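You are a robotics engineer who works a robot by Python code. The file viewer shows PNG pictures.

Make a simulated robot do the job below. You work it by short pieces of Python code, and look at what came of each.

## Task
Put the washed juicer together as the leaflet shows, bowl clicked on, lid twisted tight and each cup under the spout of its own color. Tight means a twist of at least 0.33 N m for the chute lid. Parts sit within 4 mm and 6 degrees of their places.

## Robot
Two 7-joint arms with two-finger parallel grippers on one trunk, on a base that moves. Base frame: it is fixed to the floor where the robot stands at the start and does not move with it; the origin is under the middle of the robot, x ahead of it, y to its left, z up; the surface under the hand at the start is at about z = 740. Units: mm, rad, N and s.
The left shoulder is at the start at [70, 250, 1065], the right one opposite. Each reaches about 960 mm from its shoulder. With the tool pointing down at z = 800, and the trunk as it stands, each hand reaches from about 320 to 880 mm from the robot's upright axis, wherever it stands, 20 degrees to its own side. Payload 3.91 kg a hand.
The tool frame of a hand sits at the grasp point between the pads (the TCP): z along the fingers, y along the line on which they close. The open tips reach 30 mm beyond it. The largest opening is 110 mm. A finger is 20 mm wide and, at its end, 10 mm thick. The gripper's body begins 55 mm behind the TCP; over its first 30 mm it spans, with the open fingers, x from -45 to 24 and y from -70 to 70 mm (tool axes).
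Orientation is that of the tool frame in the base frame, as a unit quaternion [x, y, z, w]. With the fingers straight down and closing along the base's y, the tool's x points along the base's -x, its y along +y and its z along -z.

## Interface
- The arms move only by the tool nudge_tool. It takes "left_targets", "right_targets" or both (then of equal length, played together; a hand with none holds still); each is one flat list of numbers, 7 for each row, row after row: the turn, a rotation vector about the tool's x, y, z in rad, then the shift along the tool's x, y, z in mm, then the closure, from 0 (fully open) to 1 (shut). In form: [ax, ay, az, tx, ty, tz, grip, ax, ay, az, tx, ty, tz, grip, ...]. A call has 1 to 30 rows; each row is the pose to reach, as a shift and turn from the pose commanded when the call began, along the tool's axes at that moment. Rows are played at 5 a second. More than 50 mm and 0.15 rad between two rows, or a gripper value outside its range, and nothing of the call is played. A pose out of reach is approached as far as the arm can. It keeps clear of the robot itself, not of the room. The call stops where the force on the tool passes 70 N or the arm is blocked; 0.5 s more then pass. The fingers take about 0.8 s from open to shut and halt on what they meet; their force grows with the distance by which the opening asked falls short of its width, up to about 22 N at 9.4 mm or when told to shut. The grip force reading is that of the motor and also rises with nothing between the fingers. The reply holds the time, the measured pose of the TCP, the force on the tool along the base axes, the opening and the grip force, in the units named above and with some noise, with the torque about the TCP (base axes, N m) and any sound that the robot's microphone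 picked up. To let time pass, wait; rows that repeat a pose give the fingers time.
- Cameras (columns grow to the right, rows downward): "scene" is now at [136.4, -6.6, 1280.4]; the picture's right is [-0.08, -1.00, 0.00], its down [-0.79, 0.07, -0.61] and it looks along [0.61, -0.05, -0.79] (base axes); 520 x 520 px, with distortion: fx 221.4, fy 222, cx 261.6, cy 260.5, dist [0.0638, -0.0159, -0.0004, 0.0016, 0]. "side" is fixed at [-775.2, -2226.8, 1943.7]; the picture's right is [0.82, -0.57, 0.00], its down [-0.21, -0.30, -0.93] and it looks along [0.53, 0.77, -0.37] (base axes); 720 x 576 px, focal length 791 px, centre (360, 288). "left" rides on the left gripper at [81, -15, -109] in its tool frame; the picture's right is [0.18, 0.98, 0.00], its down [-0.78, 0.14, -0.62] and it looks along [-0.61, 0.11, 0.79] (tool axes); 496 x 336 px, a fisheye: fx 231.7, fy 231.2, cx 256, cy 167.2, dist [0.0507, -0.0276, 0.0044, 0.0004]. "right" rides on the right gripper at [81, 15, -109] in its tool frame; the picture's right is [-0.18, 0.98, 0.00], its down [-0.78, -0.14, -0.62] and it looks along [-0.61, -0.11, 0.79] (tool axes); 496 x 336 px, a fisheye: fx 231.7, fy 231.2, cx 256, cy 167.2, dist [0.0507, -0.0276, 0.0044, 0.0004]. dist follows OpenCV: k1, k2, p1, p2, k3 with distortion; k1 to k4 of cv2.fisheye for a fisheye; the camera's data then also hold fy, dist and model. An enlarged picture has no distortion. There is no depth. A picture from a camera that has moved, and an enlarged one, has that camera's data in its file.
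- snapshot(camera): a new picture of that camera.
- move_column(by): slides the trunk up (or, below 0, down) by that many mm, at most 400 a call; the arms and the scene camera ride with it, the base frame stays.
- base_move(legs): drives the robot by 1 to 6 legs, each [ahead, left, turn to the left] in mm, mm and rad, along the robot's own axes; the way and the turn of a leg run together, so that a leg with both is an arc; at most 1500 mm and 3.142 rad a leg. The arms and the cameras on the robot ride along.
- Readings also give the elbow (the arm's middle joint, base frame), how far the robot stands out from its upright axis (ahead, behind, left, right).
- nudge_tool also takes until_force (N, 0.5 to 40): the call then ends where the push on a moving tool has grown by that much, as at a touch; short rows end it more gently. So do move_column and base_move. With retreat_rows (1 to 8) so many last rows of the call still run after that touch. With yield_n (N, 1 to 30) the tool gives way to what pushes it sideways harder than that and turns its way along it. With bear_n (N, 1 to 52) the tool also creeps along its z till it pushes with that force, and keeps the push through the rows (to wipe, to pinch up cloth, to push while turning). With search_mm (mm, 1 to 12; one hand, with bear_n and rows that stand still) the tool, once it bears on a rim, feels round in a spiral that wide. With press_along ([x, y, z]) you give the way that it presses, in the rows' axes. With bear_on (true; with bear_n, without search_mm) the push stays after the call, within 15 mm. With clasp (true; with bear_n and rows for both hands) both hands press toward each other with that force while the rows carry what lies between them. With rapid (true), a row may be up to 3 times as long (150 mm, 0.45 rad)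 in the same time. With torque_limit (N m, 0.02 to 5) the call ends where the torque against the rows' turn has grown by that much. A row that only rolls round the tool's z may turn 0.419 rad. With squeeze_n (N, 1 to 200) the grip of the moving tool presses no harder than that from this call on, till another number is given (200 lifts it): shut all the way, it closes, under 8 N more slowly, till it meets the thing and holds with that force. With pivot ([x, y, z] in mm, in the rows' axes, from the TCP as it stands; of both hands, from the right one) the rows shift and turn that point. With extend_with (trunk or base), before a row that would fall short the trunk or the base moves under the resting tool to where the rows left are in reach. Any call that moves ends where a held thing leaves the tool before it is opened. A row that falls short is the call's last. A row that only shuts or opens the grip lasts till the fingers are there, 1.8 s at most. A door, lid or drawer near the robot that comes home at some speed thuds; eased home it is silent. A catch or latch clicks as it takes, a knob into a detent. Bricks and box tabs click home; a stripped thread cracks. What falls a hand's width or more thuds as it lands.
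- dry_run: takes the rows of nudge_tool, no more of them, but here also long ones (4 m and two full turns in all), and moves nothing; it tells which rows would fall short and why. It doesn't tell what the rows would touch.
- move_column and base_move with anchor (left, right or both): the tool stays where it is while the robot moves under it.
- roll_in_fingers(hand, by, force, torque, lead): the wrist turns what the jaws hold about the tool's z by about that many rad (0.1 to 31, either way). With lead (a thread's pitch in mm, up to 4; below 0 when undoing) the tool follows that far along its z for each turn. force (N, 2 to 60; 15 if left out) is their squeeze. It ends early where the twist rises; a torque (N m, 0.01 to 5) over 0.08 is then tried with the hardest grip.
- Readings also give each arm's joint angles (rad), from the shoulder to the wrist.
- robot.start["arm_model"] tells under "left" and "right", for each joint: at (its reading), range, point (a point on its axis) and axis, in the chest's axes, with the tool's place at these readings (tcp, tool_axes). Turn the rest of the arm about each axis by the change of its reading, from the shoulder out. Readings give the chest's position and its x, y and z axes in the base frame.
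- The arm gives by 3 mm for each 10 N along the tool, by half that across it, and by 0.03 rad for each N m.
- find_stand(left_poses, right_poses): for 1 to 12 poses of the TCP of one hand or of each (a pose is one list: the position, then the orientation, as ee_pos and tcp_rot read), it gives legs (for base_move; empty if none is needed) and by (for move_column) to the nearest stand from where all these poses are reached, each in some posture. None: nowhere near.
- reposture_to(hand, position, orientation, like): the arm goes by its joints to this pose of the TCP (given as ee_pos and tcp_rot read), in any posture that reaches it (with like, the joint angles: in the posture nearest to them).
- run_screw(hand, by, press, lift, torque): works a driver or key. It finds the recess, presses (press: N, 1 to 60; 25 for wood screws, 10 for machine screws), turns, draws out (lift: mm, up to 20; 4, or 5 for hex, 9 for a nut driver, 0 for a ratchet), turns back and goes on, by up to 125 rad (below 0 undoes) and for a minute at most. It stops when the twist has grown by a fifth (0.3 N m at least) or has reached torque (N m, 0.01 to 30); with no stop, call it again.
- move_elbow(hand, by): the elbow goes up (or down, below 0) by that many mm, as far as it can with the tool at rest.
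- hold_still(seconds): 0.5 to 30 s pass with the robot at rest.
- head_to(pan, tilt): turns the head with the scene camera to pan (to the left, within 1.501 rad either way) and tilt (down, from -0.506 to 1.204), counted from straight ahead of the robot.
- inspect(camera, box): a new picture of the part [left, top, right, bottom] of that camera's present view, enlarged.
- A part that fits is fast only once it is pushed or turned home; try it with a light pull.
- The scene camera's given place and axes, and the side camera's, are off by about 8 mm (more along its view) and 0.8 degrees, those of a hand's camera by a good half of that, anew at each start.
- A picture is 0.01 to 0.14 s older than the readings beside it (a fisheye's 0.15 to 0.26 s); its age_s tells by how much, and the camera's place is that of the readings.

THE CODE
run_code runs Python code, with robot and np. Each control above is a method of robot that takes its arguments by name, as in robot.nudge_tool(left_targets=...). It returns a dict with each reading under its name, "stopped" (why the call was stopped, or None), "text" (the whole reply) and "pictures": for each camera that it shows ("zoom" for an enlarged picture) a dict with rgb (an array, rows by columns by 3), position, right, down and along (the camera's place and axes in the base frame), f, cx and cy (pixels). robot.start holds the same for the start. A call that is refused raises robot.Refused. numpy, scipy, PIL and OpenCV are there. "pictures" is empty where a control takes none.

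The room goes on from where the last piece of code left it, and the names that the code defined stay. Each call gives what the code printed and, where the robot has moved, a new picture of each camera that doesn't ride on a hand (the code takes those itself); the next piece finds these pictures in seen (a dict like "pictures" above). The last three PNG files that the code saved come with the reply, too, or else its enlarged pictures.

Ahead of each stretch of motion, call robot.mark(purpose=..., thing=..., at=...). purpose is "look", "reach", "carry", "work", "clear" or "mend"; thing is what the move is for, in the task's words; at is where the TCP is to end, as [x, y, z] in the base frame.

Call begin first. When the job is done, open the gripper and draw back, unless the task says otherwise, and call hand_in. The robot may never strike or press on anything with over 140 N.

Request:
begin()

```text
The code runs in /workdir/runs/start0.
clock: 0.0
left_ee_pos: [602.1, 266.1, 1090.8]
left_tcp_rot: [0.0, 1.0, -0.001, -0.001]
left_wrist_force: [0.3, 0.2, 0.5]
left_ft_torque: [0.02, 0.0, 0.0]
left_finger_gap: 110.1
left_finger_force: 0.0
left_joint angles: [1.742, 0.75, -1.241, 1.578, 1.709, -2.012, 0.878]
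left_elbow: [371.0, 509.0, 1123.0]
right_ee_pos: [396.3, -148.9, 1105.2]
right_tcp_rot: [-0.001, 1.0, 0.0, -0.001]
right_wrist_force: [0.3, 0.3, 0.5]
right_ft_torque: [-0.03, -0.02, 0.0]
right_finger_gap: 109.9
right_finger_force: 0.0
right_joint angles: [1.745, 0.656, -1.047, 2.126, -1.084, 2.009, -1.524]
right_elbow: [390.7, -479.1, 1130.2]
trunk travel left (down, up): [-500.0, 440.0]
robot x, y, heading: [-3.0, 1.5, -0.001]
stands out: [660.0, 290.0, 592.0, 562.0]
chest position: [3.8, 0.1, 1065.6]
chest axes: [[1.0, 0.0, -0.0039], [0.0, 1.0, -0.0003], [0.0039, 0.0003, 1.0]]
head pan, tilt: [-0.086, 0.908]
at 0 s; pictures: scene, side
```

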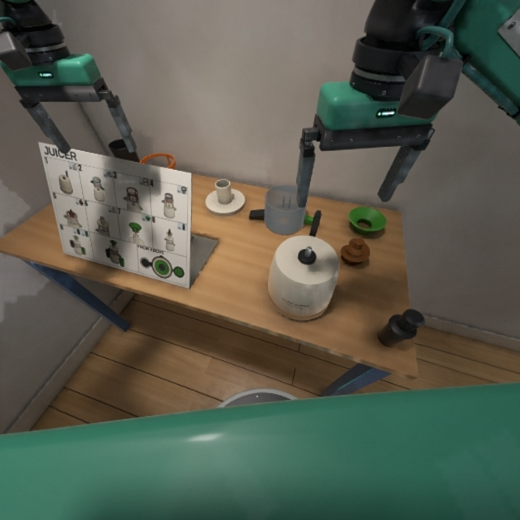

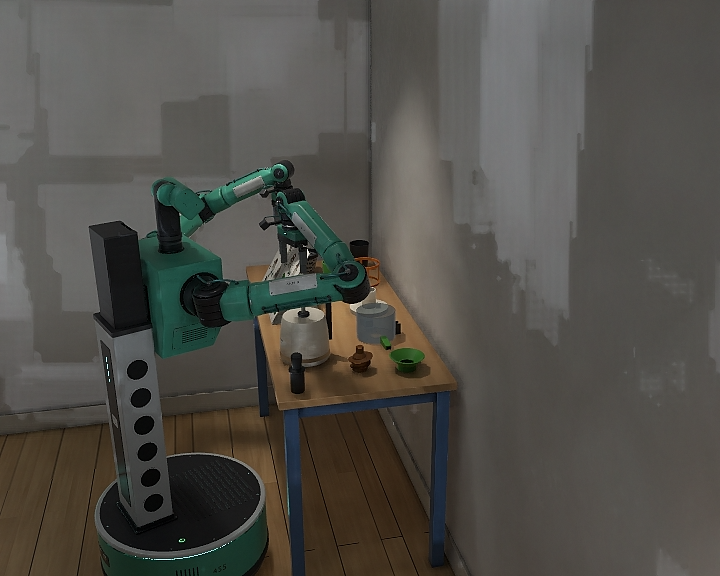

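```python
from PIL import Image
import cv2
def save(p,name,scale=1):
    im=Image.fromarray(np.asarray(p['rgb']).astype(np.uint8))
    if scale!=1: im=im.resize((int(im.width*scale),int(im.height*scale)),Image.LANCZOS)
    im.save(name)
print(robot.start.keys())
r=robot.inspect(camera='scene',box=[30,135,200,295]); z=r['pictures']['zoom']; save(z,'a.png'); print(z['rgb'].shape, {k:v for k,v in z.items() if k!='rgb'})
r=robot.inspect(camera='scene',box=[190,160,440,360]); z=r['pictures']['zoom']; save(z,'b.png')
r=robot.inspect(camera='side',box=[240,220,460,420]); z=r['pictures']['zoom']; save(z,'c.png')
print(r['text'])
```

```text
dict_keys(['stopped', 'text', 'clock', 'left_ee_pos', 'left_tcp_rot', 'left_wrist_force', 'left_ft_torque', 'left_finger_gap', 'left_finger_force', 'left_joint angles', 'left_elbow', 'right_ee_pos', 'right_tcp_rot', 'right_wrist_force', 'right_ft_torque', 'right_finger_gap', 'right_finger_force', 'right_joint angles', 'right_elbow', 'trunk travel left (down, up)', 'robot x, y, heading', 'stands out', 'chest position', 'chest axes', 'head pan, tilt', 'pictures', 'arm_model'])
(520, 520, 3) {'position': array([ 136.4,   -6.6, 1280.4]), 'right': array([-8.480e-02, -9.964e-01,  6.000e-04]), 'down': array([-0.7872,  0.0666, -0.6131]), 'along': array([ 0.6108, -0.0525, -0.79  ]), 'f': 713.3, 'cx': 714.7, 'cy': 402.1, 'age_s': 0.031}
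2.88 times; it has an f, cx and cy of its own
at 0 s; pictures: a.png, b.png, c.png
```

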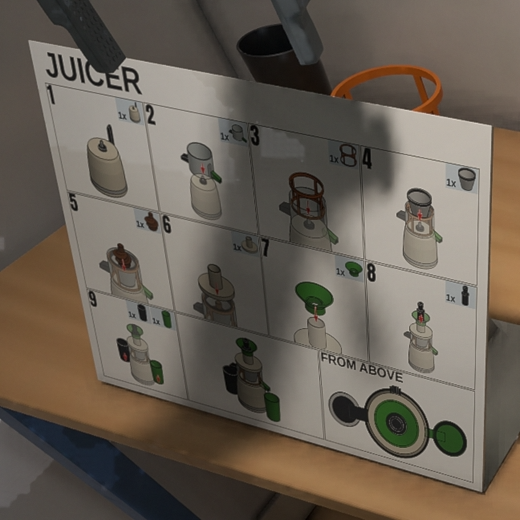

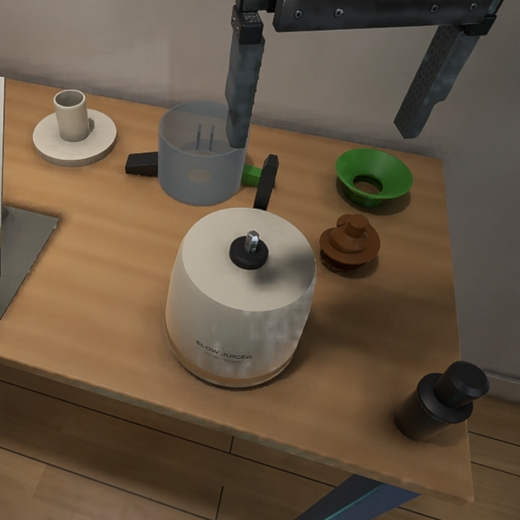

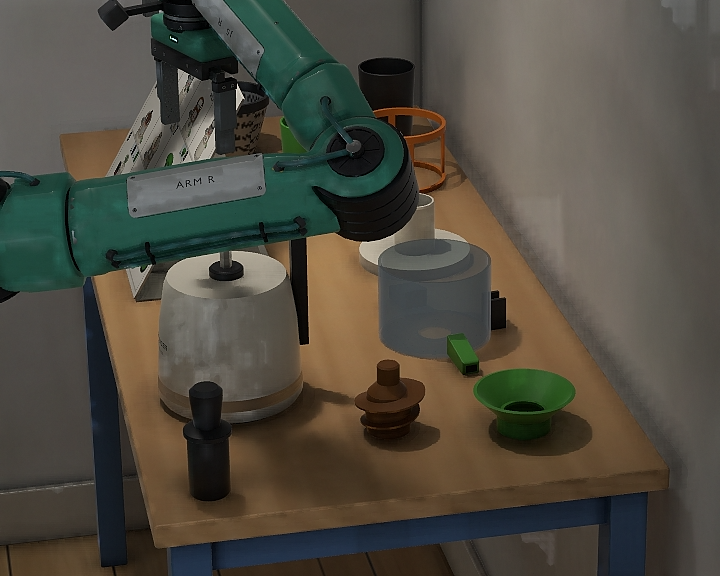

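```python
def zoom(cam,box,name=None,scale=1):
    r=robot.inspect(camera=cam,box=box); z=r['pictures']['zoom']
    if name: save(z,name,scale)
    return z
zoom('scene',[40,150,125,235],'a.png',2)
zoom('scene',[110,160,195,245],'b.png',2)
zoom('scene',[110,210,195,295],'c.png',2)
```

```text
at 0 s; pictures: a.png, b.png, c.png
```

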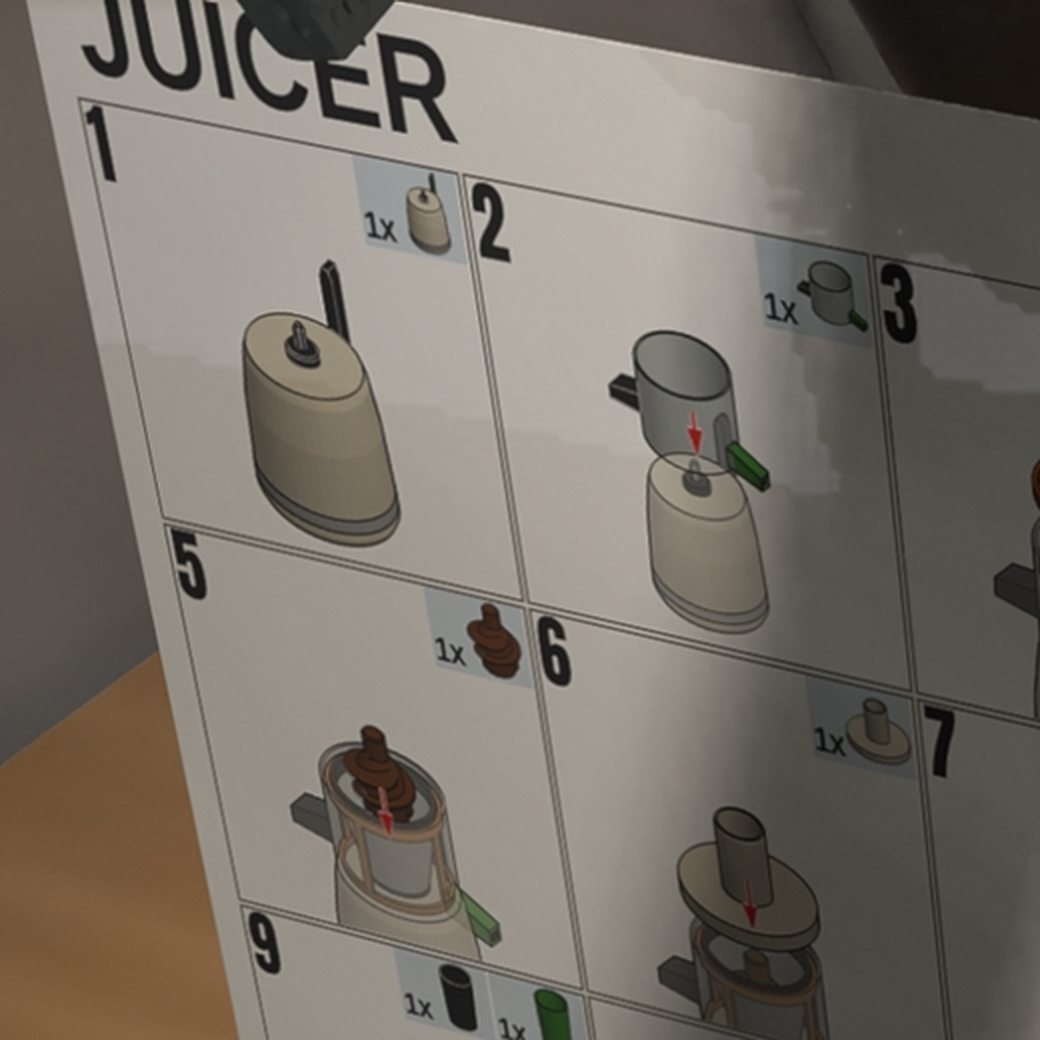

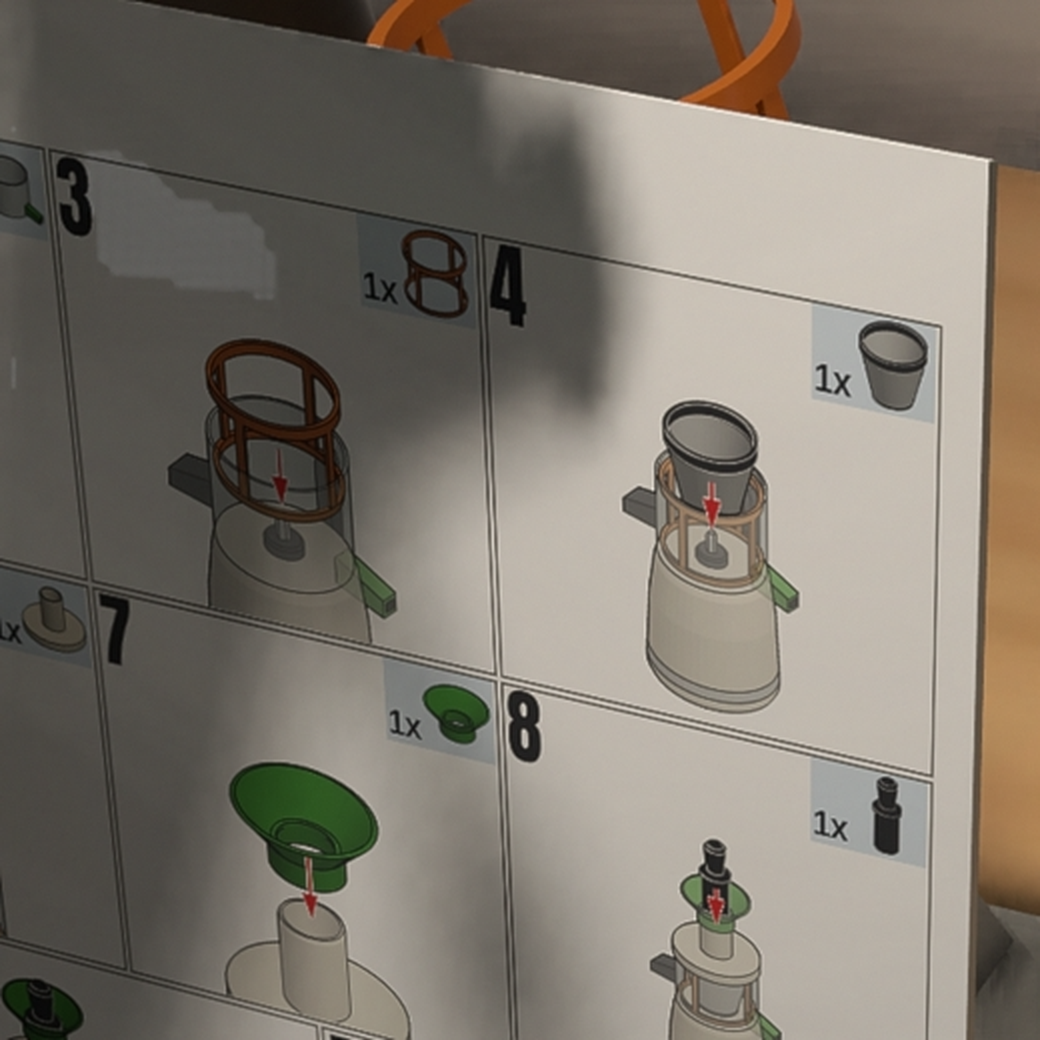

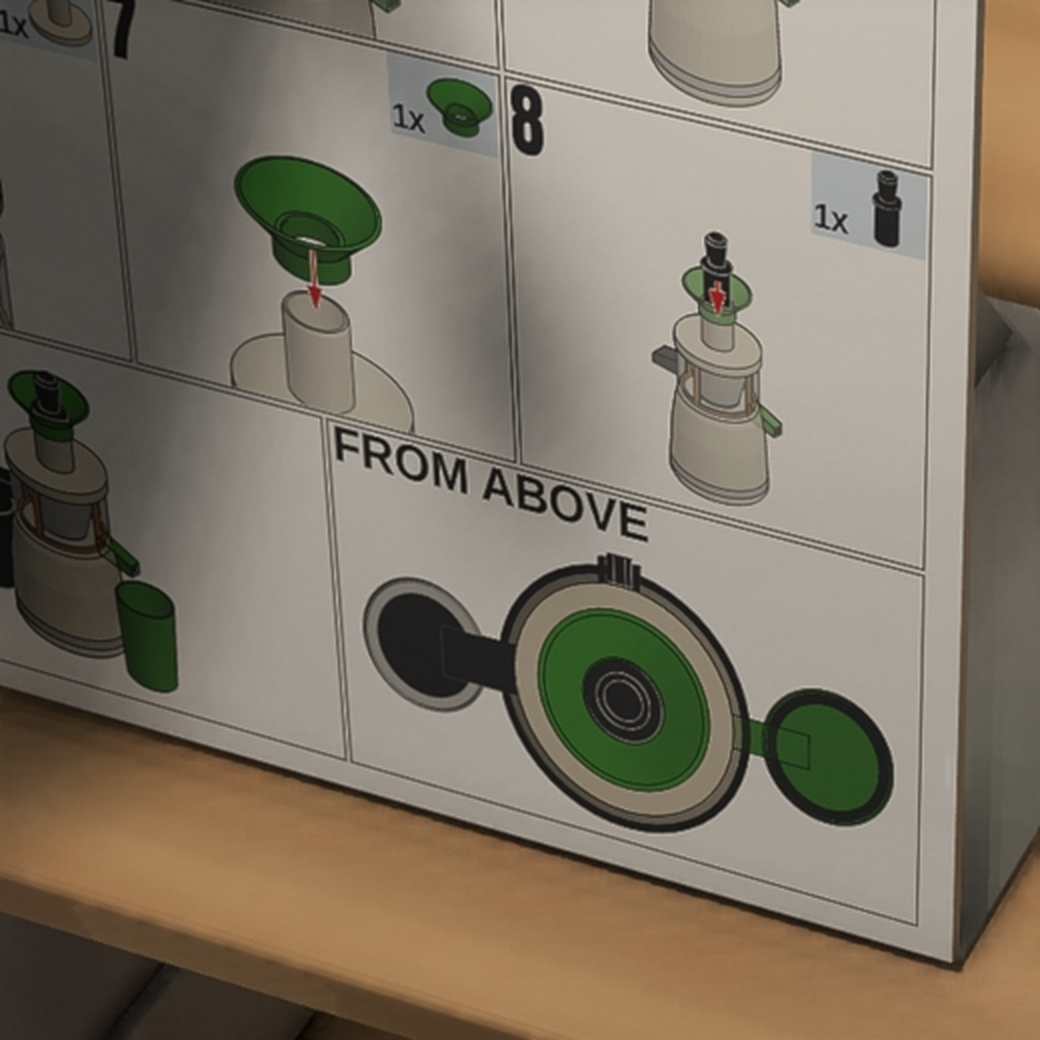

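```python
zoom('scene',[50,195,135,280],'a.png',2)
L0=robot.snapshot(camera='left')['pictures']['left']; R0=robot.snapshot(camera='right')['pictures']['right']
save(L0,'b.png',2); save(R0,'c.png',2)
print({k:v for k,v in L0.items() if k!='rgb'})
print({k:v for k,v in R0.items() if k!='rgb'})
print(robot.start['arm_model'])
```

```text
{'position': array([ 521.7,  250.9, 1199.7]), 'right': array([-1.785e-01,  9.840e-01, -2.000e-04]), 'down': array([0.7762, 0.141 , 0.6146]), 'along': array([ 0.6048,  0.1096, -0.7888]), 'f': 231.7, 'cx': 256.0, 'cy': 167.2, 'fy': 231.2, 'dist': array([ 0.0507, -0.0276,  0.0044,  0.0004]), 'model': 'fisheye', 'age_s': 0.239}
{'position': array([ 315.9, -134.7, 1216.1]), 'right': array([ 1.781e-01,  9.840e-01, -3.000e-04]), 'down': array([ 0.7758, -0.1402,  0.6153]), 'along': array([ 0.6053, -0.1099, -0.7883]), 'f': 231.7, 'cx': 256.0, 'cy': 167.2, 'fy': 231.2, 'dist': array([ 0.0507, -0.0276,  0.0044,  0.0004]), 'model': 'fisheye', 'age_s': 0.205}
{'left': {'at': [1.74114, 0.75084, -1.24058, 1.57708, 1.70903, -2.01149, 0.87808], 'range': [[-1.15192, 2.96706], [-0.40143, 2.56563], [-2.56563, 2.56563], [0.03491, 2.51327], [-2.86234, 2.86234], [-2.00713, 2.00713], [-3.00197, 3.00197]], 'point': [[65.8, 174.1, 0.6], [65.8, 249.7, 0.7], [152.2, 331.5, 15.9], [365.4, 508.7, 60.1], [448.0, 439.9, 113.6], [592.6, 264.8, 221.9], [593.0, 264.8, 166.9]], 'axis': [[0.0, -1.0, -0.0003], [-0.1735, -0.0003, 0.9848], [-0.7201, -0.6822, -0.127], [0.3819, -0.2368, -0.8934], [-0.5749, 0.696, -0.4302], [-0.7694, -0.6388, -0.0054], [-0.0067, -0.0004, 1.0]], 'slides': [False, False, False, False, False, False, False], 'tcp': [593.9, 264.8, 31.9], 'tool_axes': [[-1.0, -0.0001, -0.0067], [-0.0001, 1.0, 0.0004], [0.0067, 0.0004, -1.0]]}, 'right': {'at': [1.74603, 0.65537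, -1.04685, 2.12616, -1.08472, 2.00887, -1.52315], 'range': [[-1.15192, 2.96706], [-0.40143, 2.56563], [-2.56563, 2.56563], [0.03491, 2.51327], [-2.86234, 2.86234], [-2.00713, 2.00713], [-3.00197, 3.00197]], 'point': [[65.8, -174.7, 0.5], [65.8, -250.3, 0.5], [159.4, -323.5, 17.5], [386.5, -480.4, 68.7], [398.8, -376.4, 127.5], [387.3, -148.8, 234.1], [387.7, -148.8, 179.1]], 'axis': [[0.0, -1.0, -0.0003], [0.1782, 0.0003, -0.984], [0.7801, -0.6095, 0.1411], [-0.4543, -0.3968, 0.7976], [-0.0458, 0.9045, 0.4239], [-0.9989, -0.0474, -0.0068], [0.0068, 0.0001, -1.0]], 'slides': [False, False, False, False, False, False, False], 'tcp': [388.6, -148.8, 44.1], 'tool_axes': [[-1.0, 0.0002, -0.0068], [0.0002, 1.0, 0.0001], [0.0068, 0.0001, -1.0]]}}
at 0 s; pictures: a.png, b.png, c.png
```

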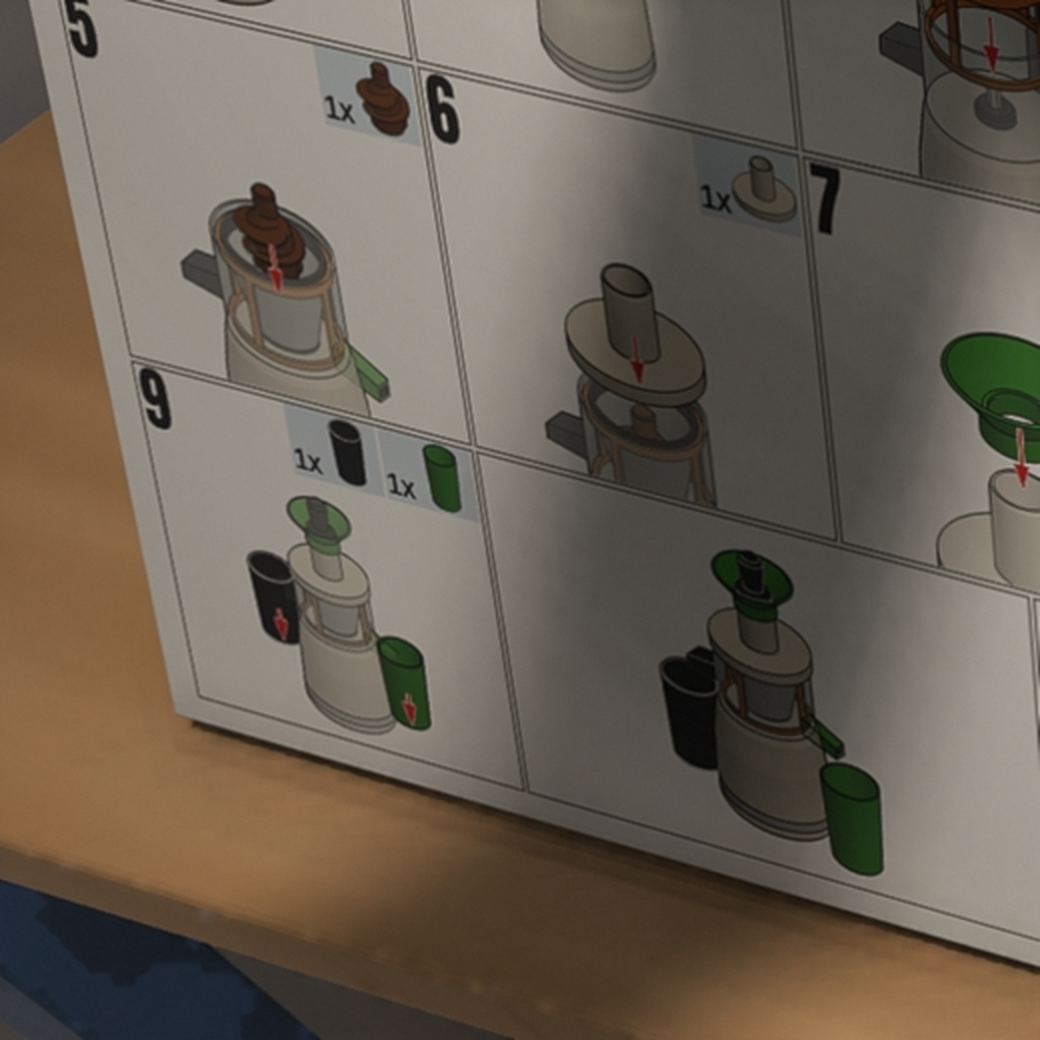

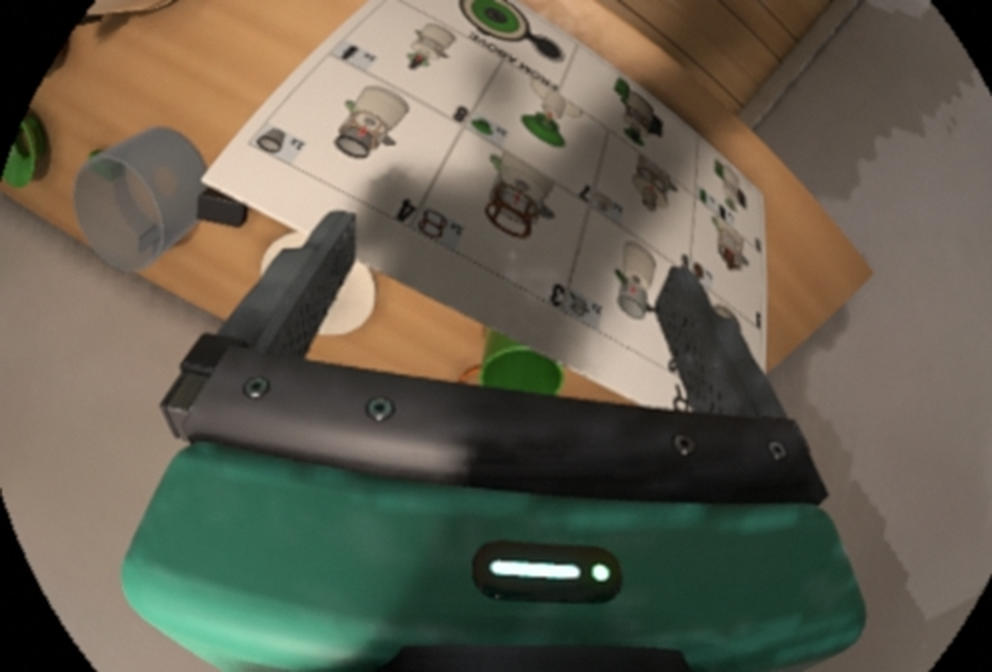

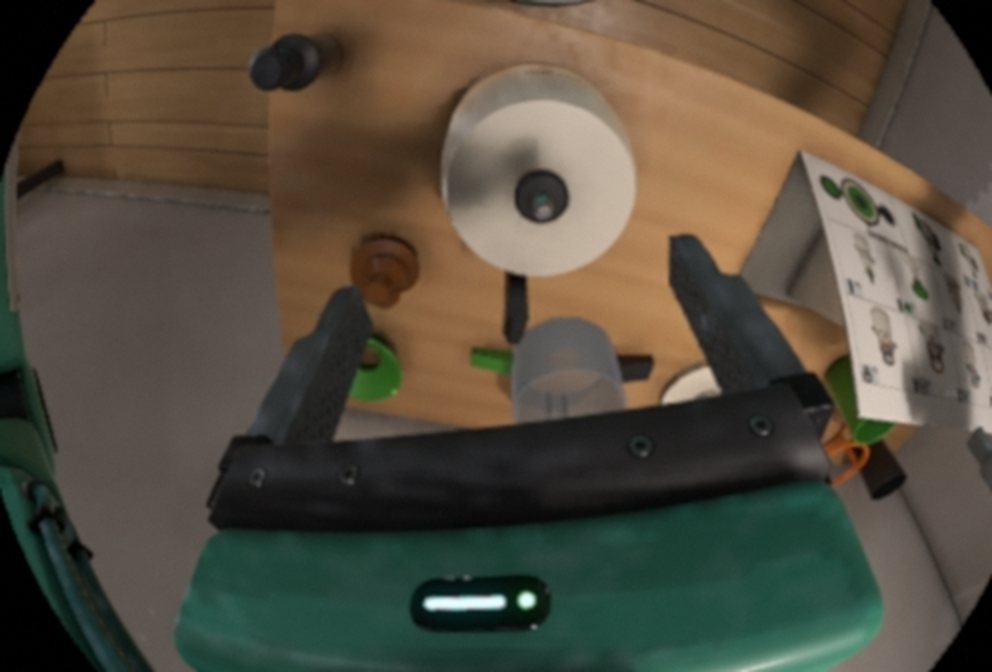

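```python
S1=zoom('side',[270,290,390,400],'a.png',1.5)
S2=zoom('side',[335,280,445,390],'b.png',1.5)
S3=zoom('side',[275,215,395,311],'c.png',1.5)
for s in (S1,S2,S3): print(s['rgb'].shape,{k:v for k,v in s.items() if k!='rgb'})
print({k:v for k,v in robot.start['pictures']['scene'].items() if k!='rgb'})
```

```text
(576, 720, 3) {'position': array([ -775.2, -2226.8,  1943.7]), 'right': array([ 0.8234, -0.5675,  0.    ]), 'down': array([-0.2093, -0.3037, -0.9295]), 'along': array([ 0.5274,  0.7653, -0.3689]), 'f': 4143.4, 'cx': 517.1, 'cy': -10.5, 'age_s': 0.073}
(576, 720, 3) {'position': array([ -775.2, -2226.8,  1943.7]), 'right': array([ 0.8234, -0.5675,  0.    ]), 'down': array([-0.2093, -0.3037, -0.9295]), 'along': array([ 0.5274,  0.7653, -0.3689]), 'f': 4143.4, 'cx': 202.9, 'cy': 41.9, 'age_s': 0.073}
(576, 720, 3) {'position': array([ -775.2, -2226.8,  1943.7]), 'right': array([ 0.8234, -0.5675,  0.    ]), 'down': array([-0.2093, -0.3037, -0.9295]), 'along': array([ 0.5274,  0.7653, -0.3689]), 'f': 4747.6, 'cx': 510.0, 'cy': 438.0, 'age_s': 0.073}
{'position': array([ 136.4,   -6.6, 1280.4]), 'right': array([-8.480e-02, -9.964e-01,  6.000e-04]), 'down': array([-0.7872,  0.0666, -0.6131]), 'along': array([ 0.6108, -0.0525, -0.79  ]), 'f': 221.4, 'cx': 261.6, 'cy': 260.5, 'fy': 222.0, 'dist': array([ 0.0638, -0.0159, -0.0004,  0.0016,  0.    ]), 'model': 'radial', 'age_s': 0.031}
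at 0 s; pictures: a.png, b.png, c.png
```

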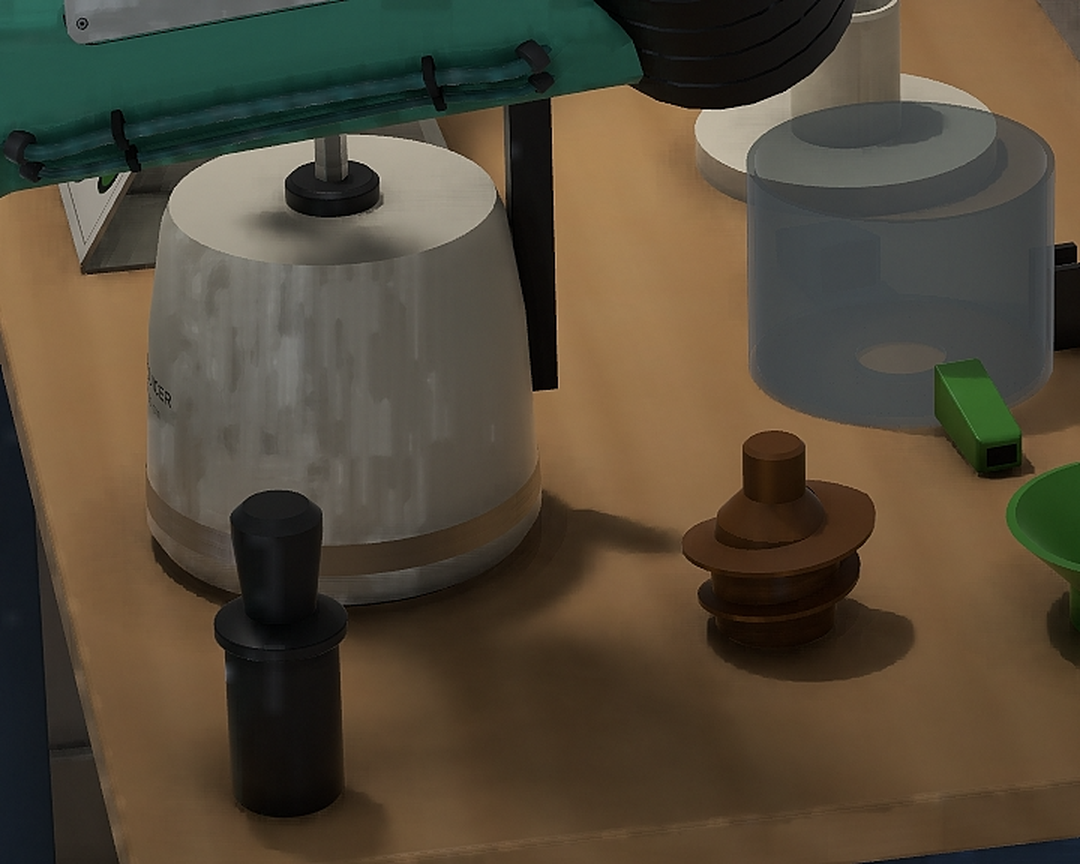

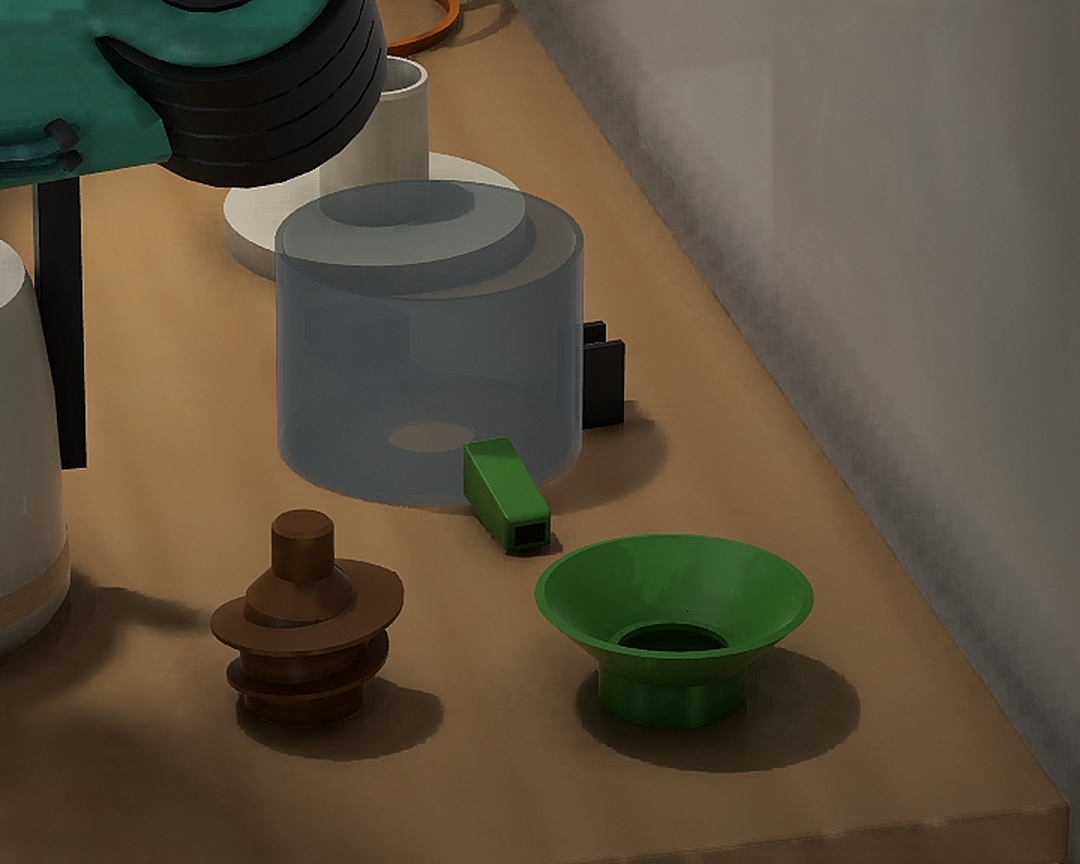

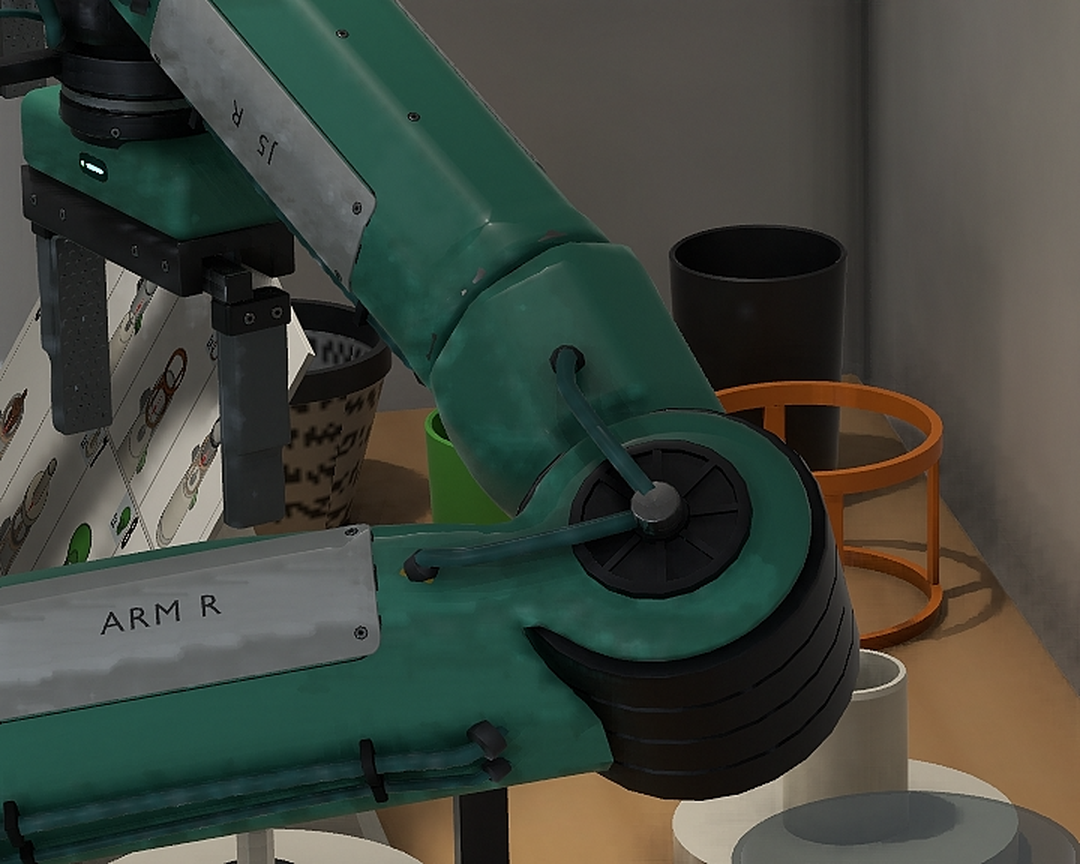

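```python
Z1=zoom('scene',[260,205,350,325],'a.png',2)
Z2=zoom('scene',[240,170,330,245],'b.png',2)
Z3=zoom('scene',[325,195,400,275],'c.png',2)
for s in (Z1,Z2,Z3): print(s['rgb'].shape,{k:v for k,v in s.items() if k in('f','cx','cy')})
```

```text
(520, 520, 3) {'f': 966.2, 'cx': 72.7, 'cy': 240.6}
(520, 520, 3) {'f': 1286.3, 'cx': 125.5, 'cy': 563.9}
(520, 520, 3) {'f': 1458.7, 'cx': -391.4, 'cy': 425.3}
at 0 s; pictures: a.png, b.png, c.png
```

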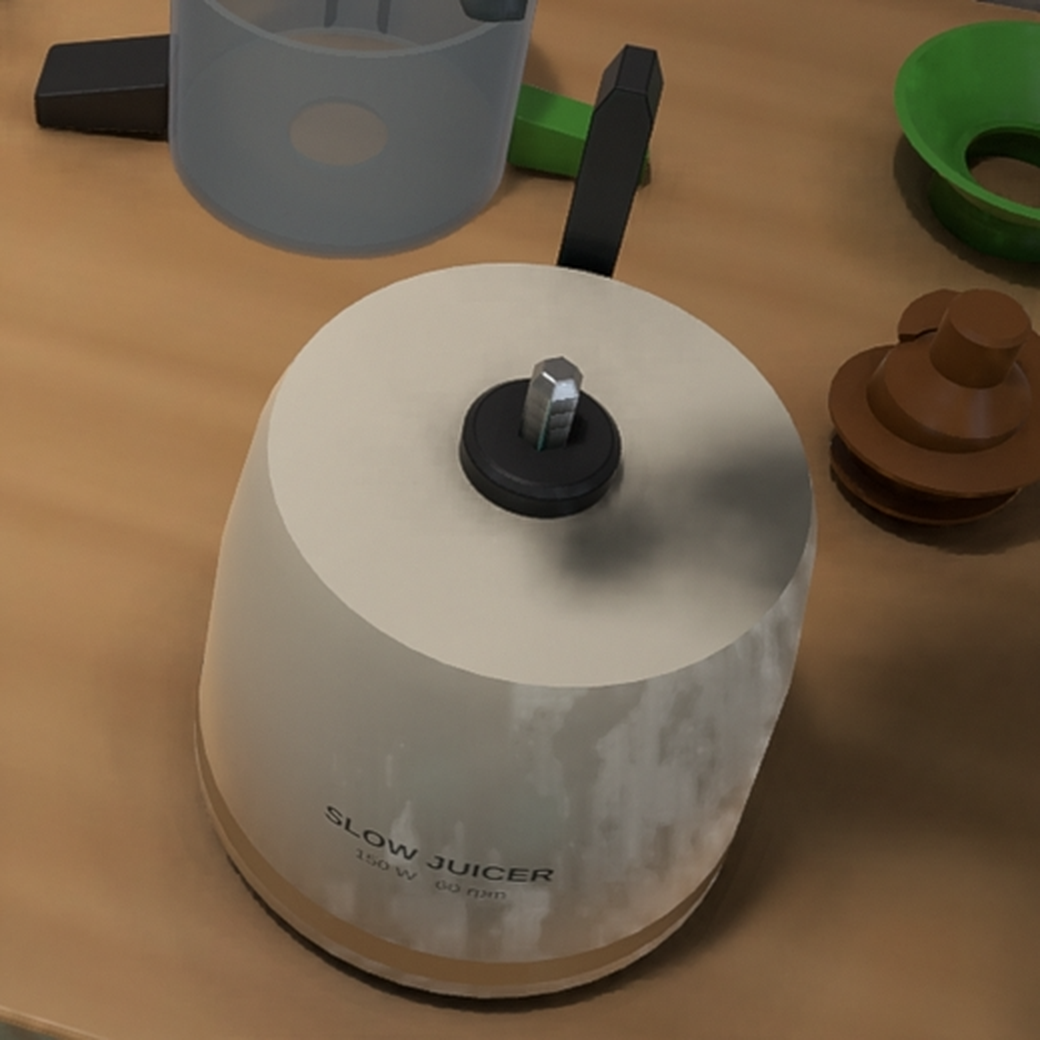

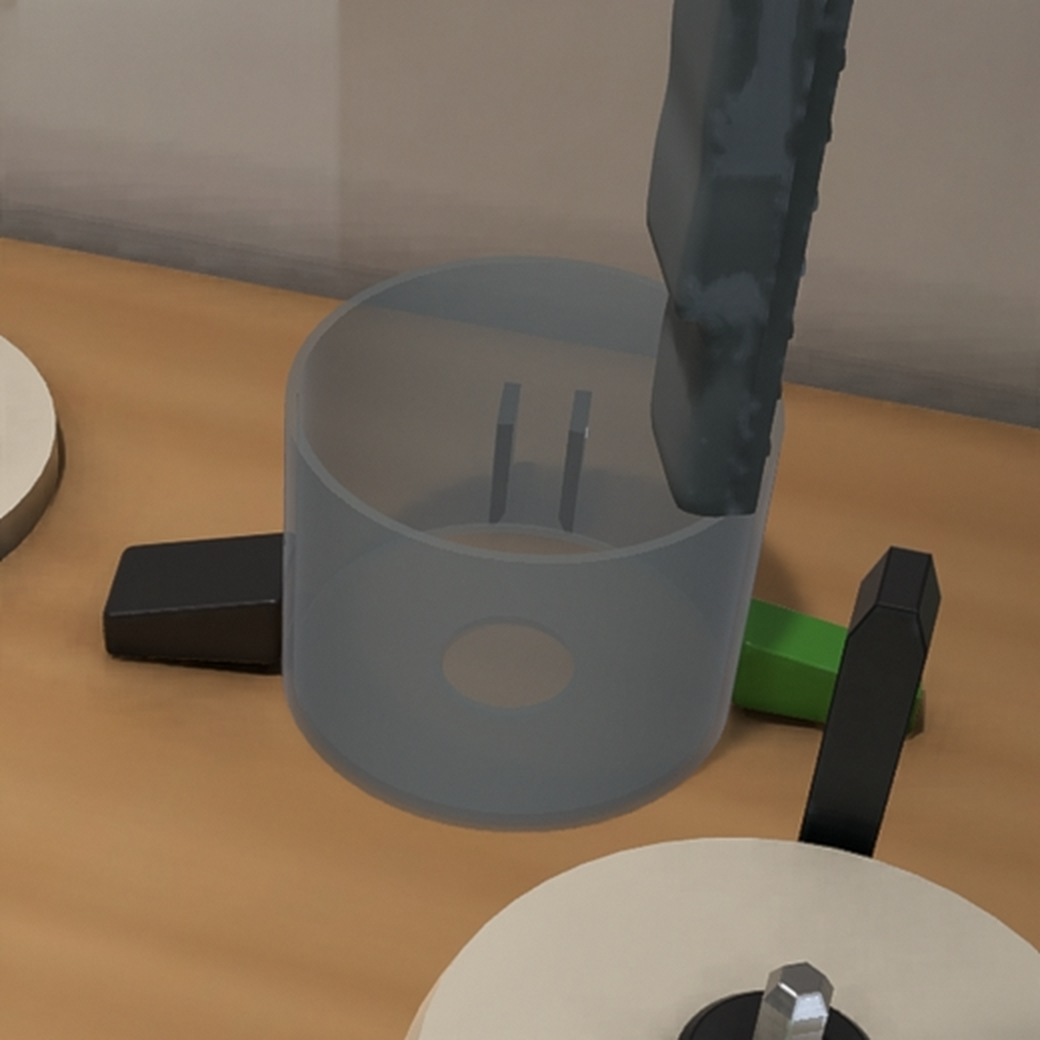

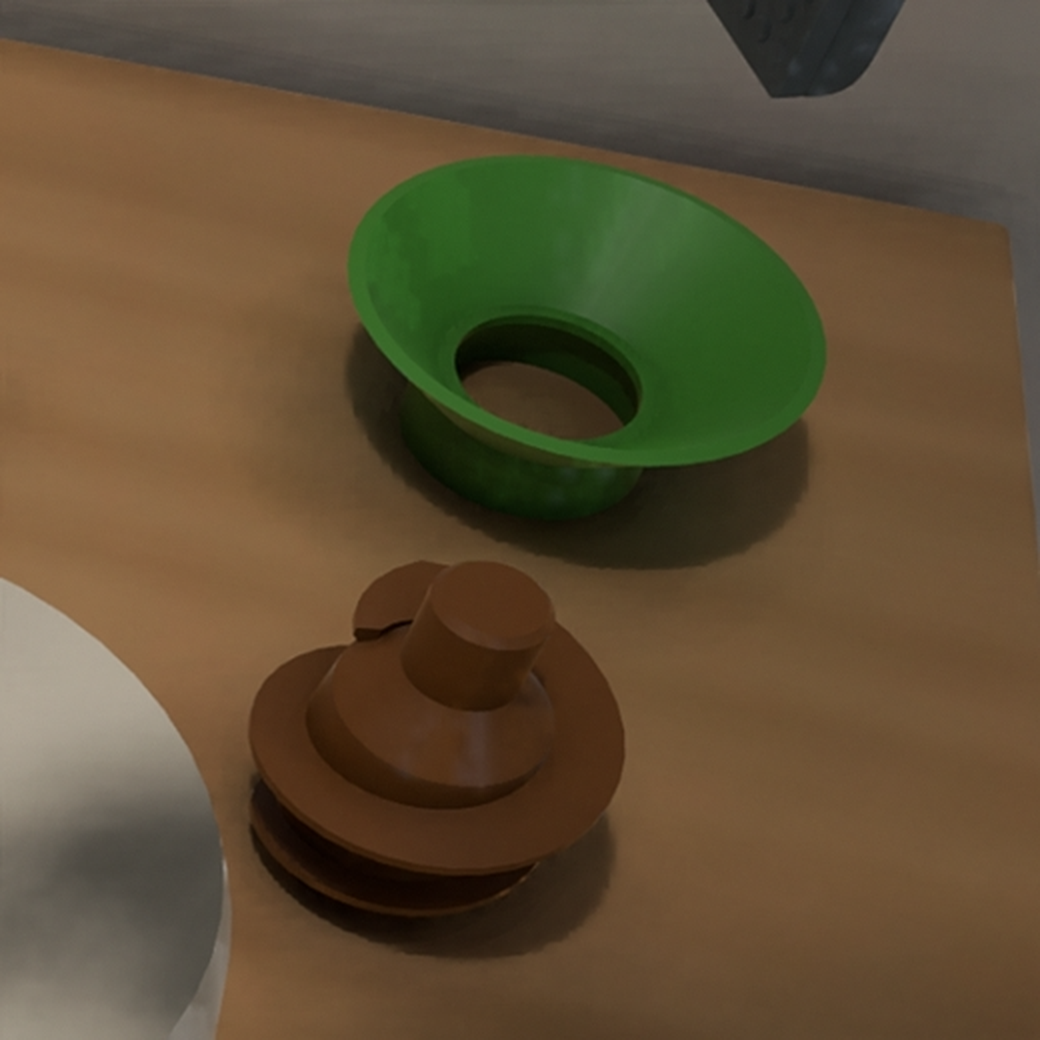

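```python
from scipy.spatial.transform import Rotation as Rot
from scipy.optimize import least_squares
np.set_printoptions(precision=2,suppress=True,linewidth=160)
def Rm(p):
    M=np.array([p['right'],p['down'],p['along']],float).T
    U,_,Vt=np.linalg.svd(M); return U@Vt
def ray(p,u,v):
    fx=p['f']; fy=p.get('fy',fx)
    x=(u-p['cx'])/fx; y=(v-p['cy'])/fy
    m=p.get('model')
    if m=='fisheye':
        td=np.hypot(x,y); k=p['dist']; t=td
        for _ in range(20):
            t=t-(t*(1+k[0]*t**2+k[1]*t**4+k[2]*t**6+k[3]*t**8)-td)/(1+3*k[0]*t**2+5*k[1]*t**4+7*k[2]*t**6+9*k[3]*t**8)
        d=np.array([np.sin(t)*x/max(td,1e-9),np.sin(t)*y/max(td,1e-9),np.cos(t)])
    elif m=='radial':
        q=cv2.undistortPoints(np.array([[[x,y]]],float),np.eye(3),np.array(p['dist'],float))[0,0]; d=np.array([q[0],q[1],1])
    else: d=np.array([x,y,1.])
    d=Rm(p)@d; return np.array(p['position'],float), d/np.linalg.norm(d)
def proj(p,P):
    P=np.atleast_2d(np.array(P,float)); c=(P-p['position'])@Rm(p)
    fx=p['f']; fy=p.get('fy',fx); m=p.get('model')
    if m=='fisheye':
        r=np.hypot(c[:,0],c[:,1]); t=np.arctan2(r,c[:,2]); k=p['dist']
        td=t*(1+k[0]*t**2+k[1]*t**4+k[2]*t**6+k[3]*t**8); x=td*c[:,0]/np.maximum(r,1e-9); y=td*c[:,1]/np.maximum(r,1e-9)
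    else:
        x=c[:,0]/c[:,2]; y=c[:,1]/c[:,2]
        if m=='radial':
            k1,k2,p1,p2,k3=p['dist']; r2=x*x+y*y; s=1+k1*r2+k2*r2**2+k3*r2**3
            x,y=x*s+2*p1*x*y+p2*(r2+2*x*x), y*s+p1*(r2+2*y*y)+2*p2*x*y
    return np.stack([x*fx+p['cx'],y*fy+p['cy']],1)
def onz(p,u,v,z):
    o,d=ray(p,u,v); return o+d*(z-o[2])/d[2]
def tri(*obs):
    A=np.zeros((3,3)); b=np.zeros(3); rs=[]
    for p,u,v in obs:
        o,d=ray(p,u,v); M=np.eye(3)-np.outer(d,d); A+=M; b+=M@o; rs.append((o,M))
    X=np.linalg.solve(A,b); return X,[round(float(np.linalg.norm(M@(X-o))),1) for o,M in rs]
def s(p,u,v,k): return (p,(u+.5)/k-.5,(v+.5)/k-.5)
print('boss top',tri(s(Z1,541,440,2),s(S1,332,181,1.5)))
print('boss top/R',tri(s(Z1,541,440,2),s(R0,541,197,2)), tri(s(S1,332,181,1.5),s(R0,541,197,2)))
print('base top centre',tri(s(Z1,541,470,2),s(S1,332,199,1.5)))
print('auger top',tri(s(Z3,492,600,2),s(S2,303,521,1.5)))
print('hopper top',tri(s(Z3,586,305,2),s(S2,674,595,1.5)))
print('bowl hole',tri(s(Z2,508,664,2),s(S2,431,436,1.5)))
print('bowl top',tri(s(Z2,537,405,2),s(S2,429,239,1.5)))
print('fork L',tri(s(Z2,513,385,2),s(S2,603,322,1.5)))
print('fork R',tri(s(Z2,584,392,2),s(S2,622,341,1.5)))
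print('table corner',tri(s(Z3,1009,228,2),s(S2,1067,805,1.5)))
```

```text
boss top (array([ 438.66, -134.06,  896.69]), [0.5, 0.5])
boss top/R (array([ 442.29, -136.03,  890.91]), [0.3, 0.3]) (array([ 438.63, -136.03,  898.08]), [0.6, 0.6])
base top centre (array([ 436.82, -135.12,  888.34]), [1.7, 1.7])
auger top (array([ 539.79, -316.37,  818.63]), [1.1, 1.1])
hopper top (array([ 669.11, -400.6 ,  782.03]), [1.5, 1.5])
bowl hole (array([ 733.7 , -137.95,  736.97]), [1.2, 1.2])
bowl top (array([ 731.7 , -137.97,  835.2 ]), [1.3, 1.3])
fork L (array([ 822.53, -149.51,  775.39]), [1.4, 1.4])
fork R (array([ 816.75, -171.58,  775.51]), [1.4, 1.4])
table corner (array([ 740.29, -569.1 ,  736.01]), [2.1, 2.1])
at 0 s; pictures: none, as the robot has not moved
```

```python
Z4=zoom('scene',[195,165,255,225],'a.png',2)
Z5=zoom('scene',[370,295,435,360],'b.png',2)
Z6=zoom('scene',[100,120,185,205],'c.png',2)
```

```text
at 0 s; pictures: a.png, b.png, c.png
```

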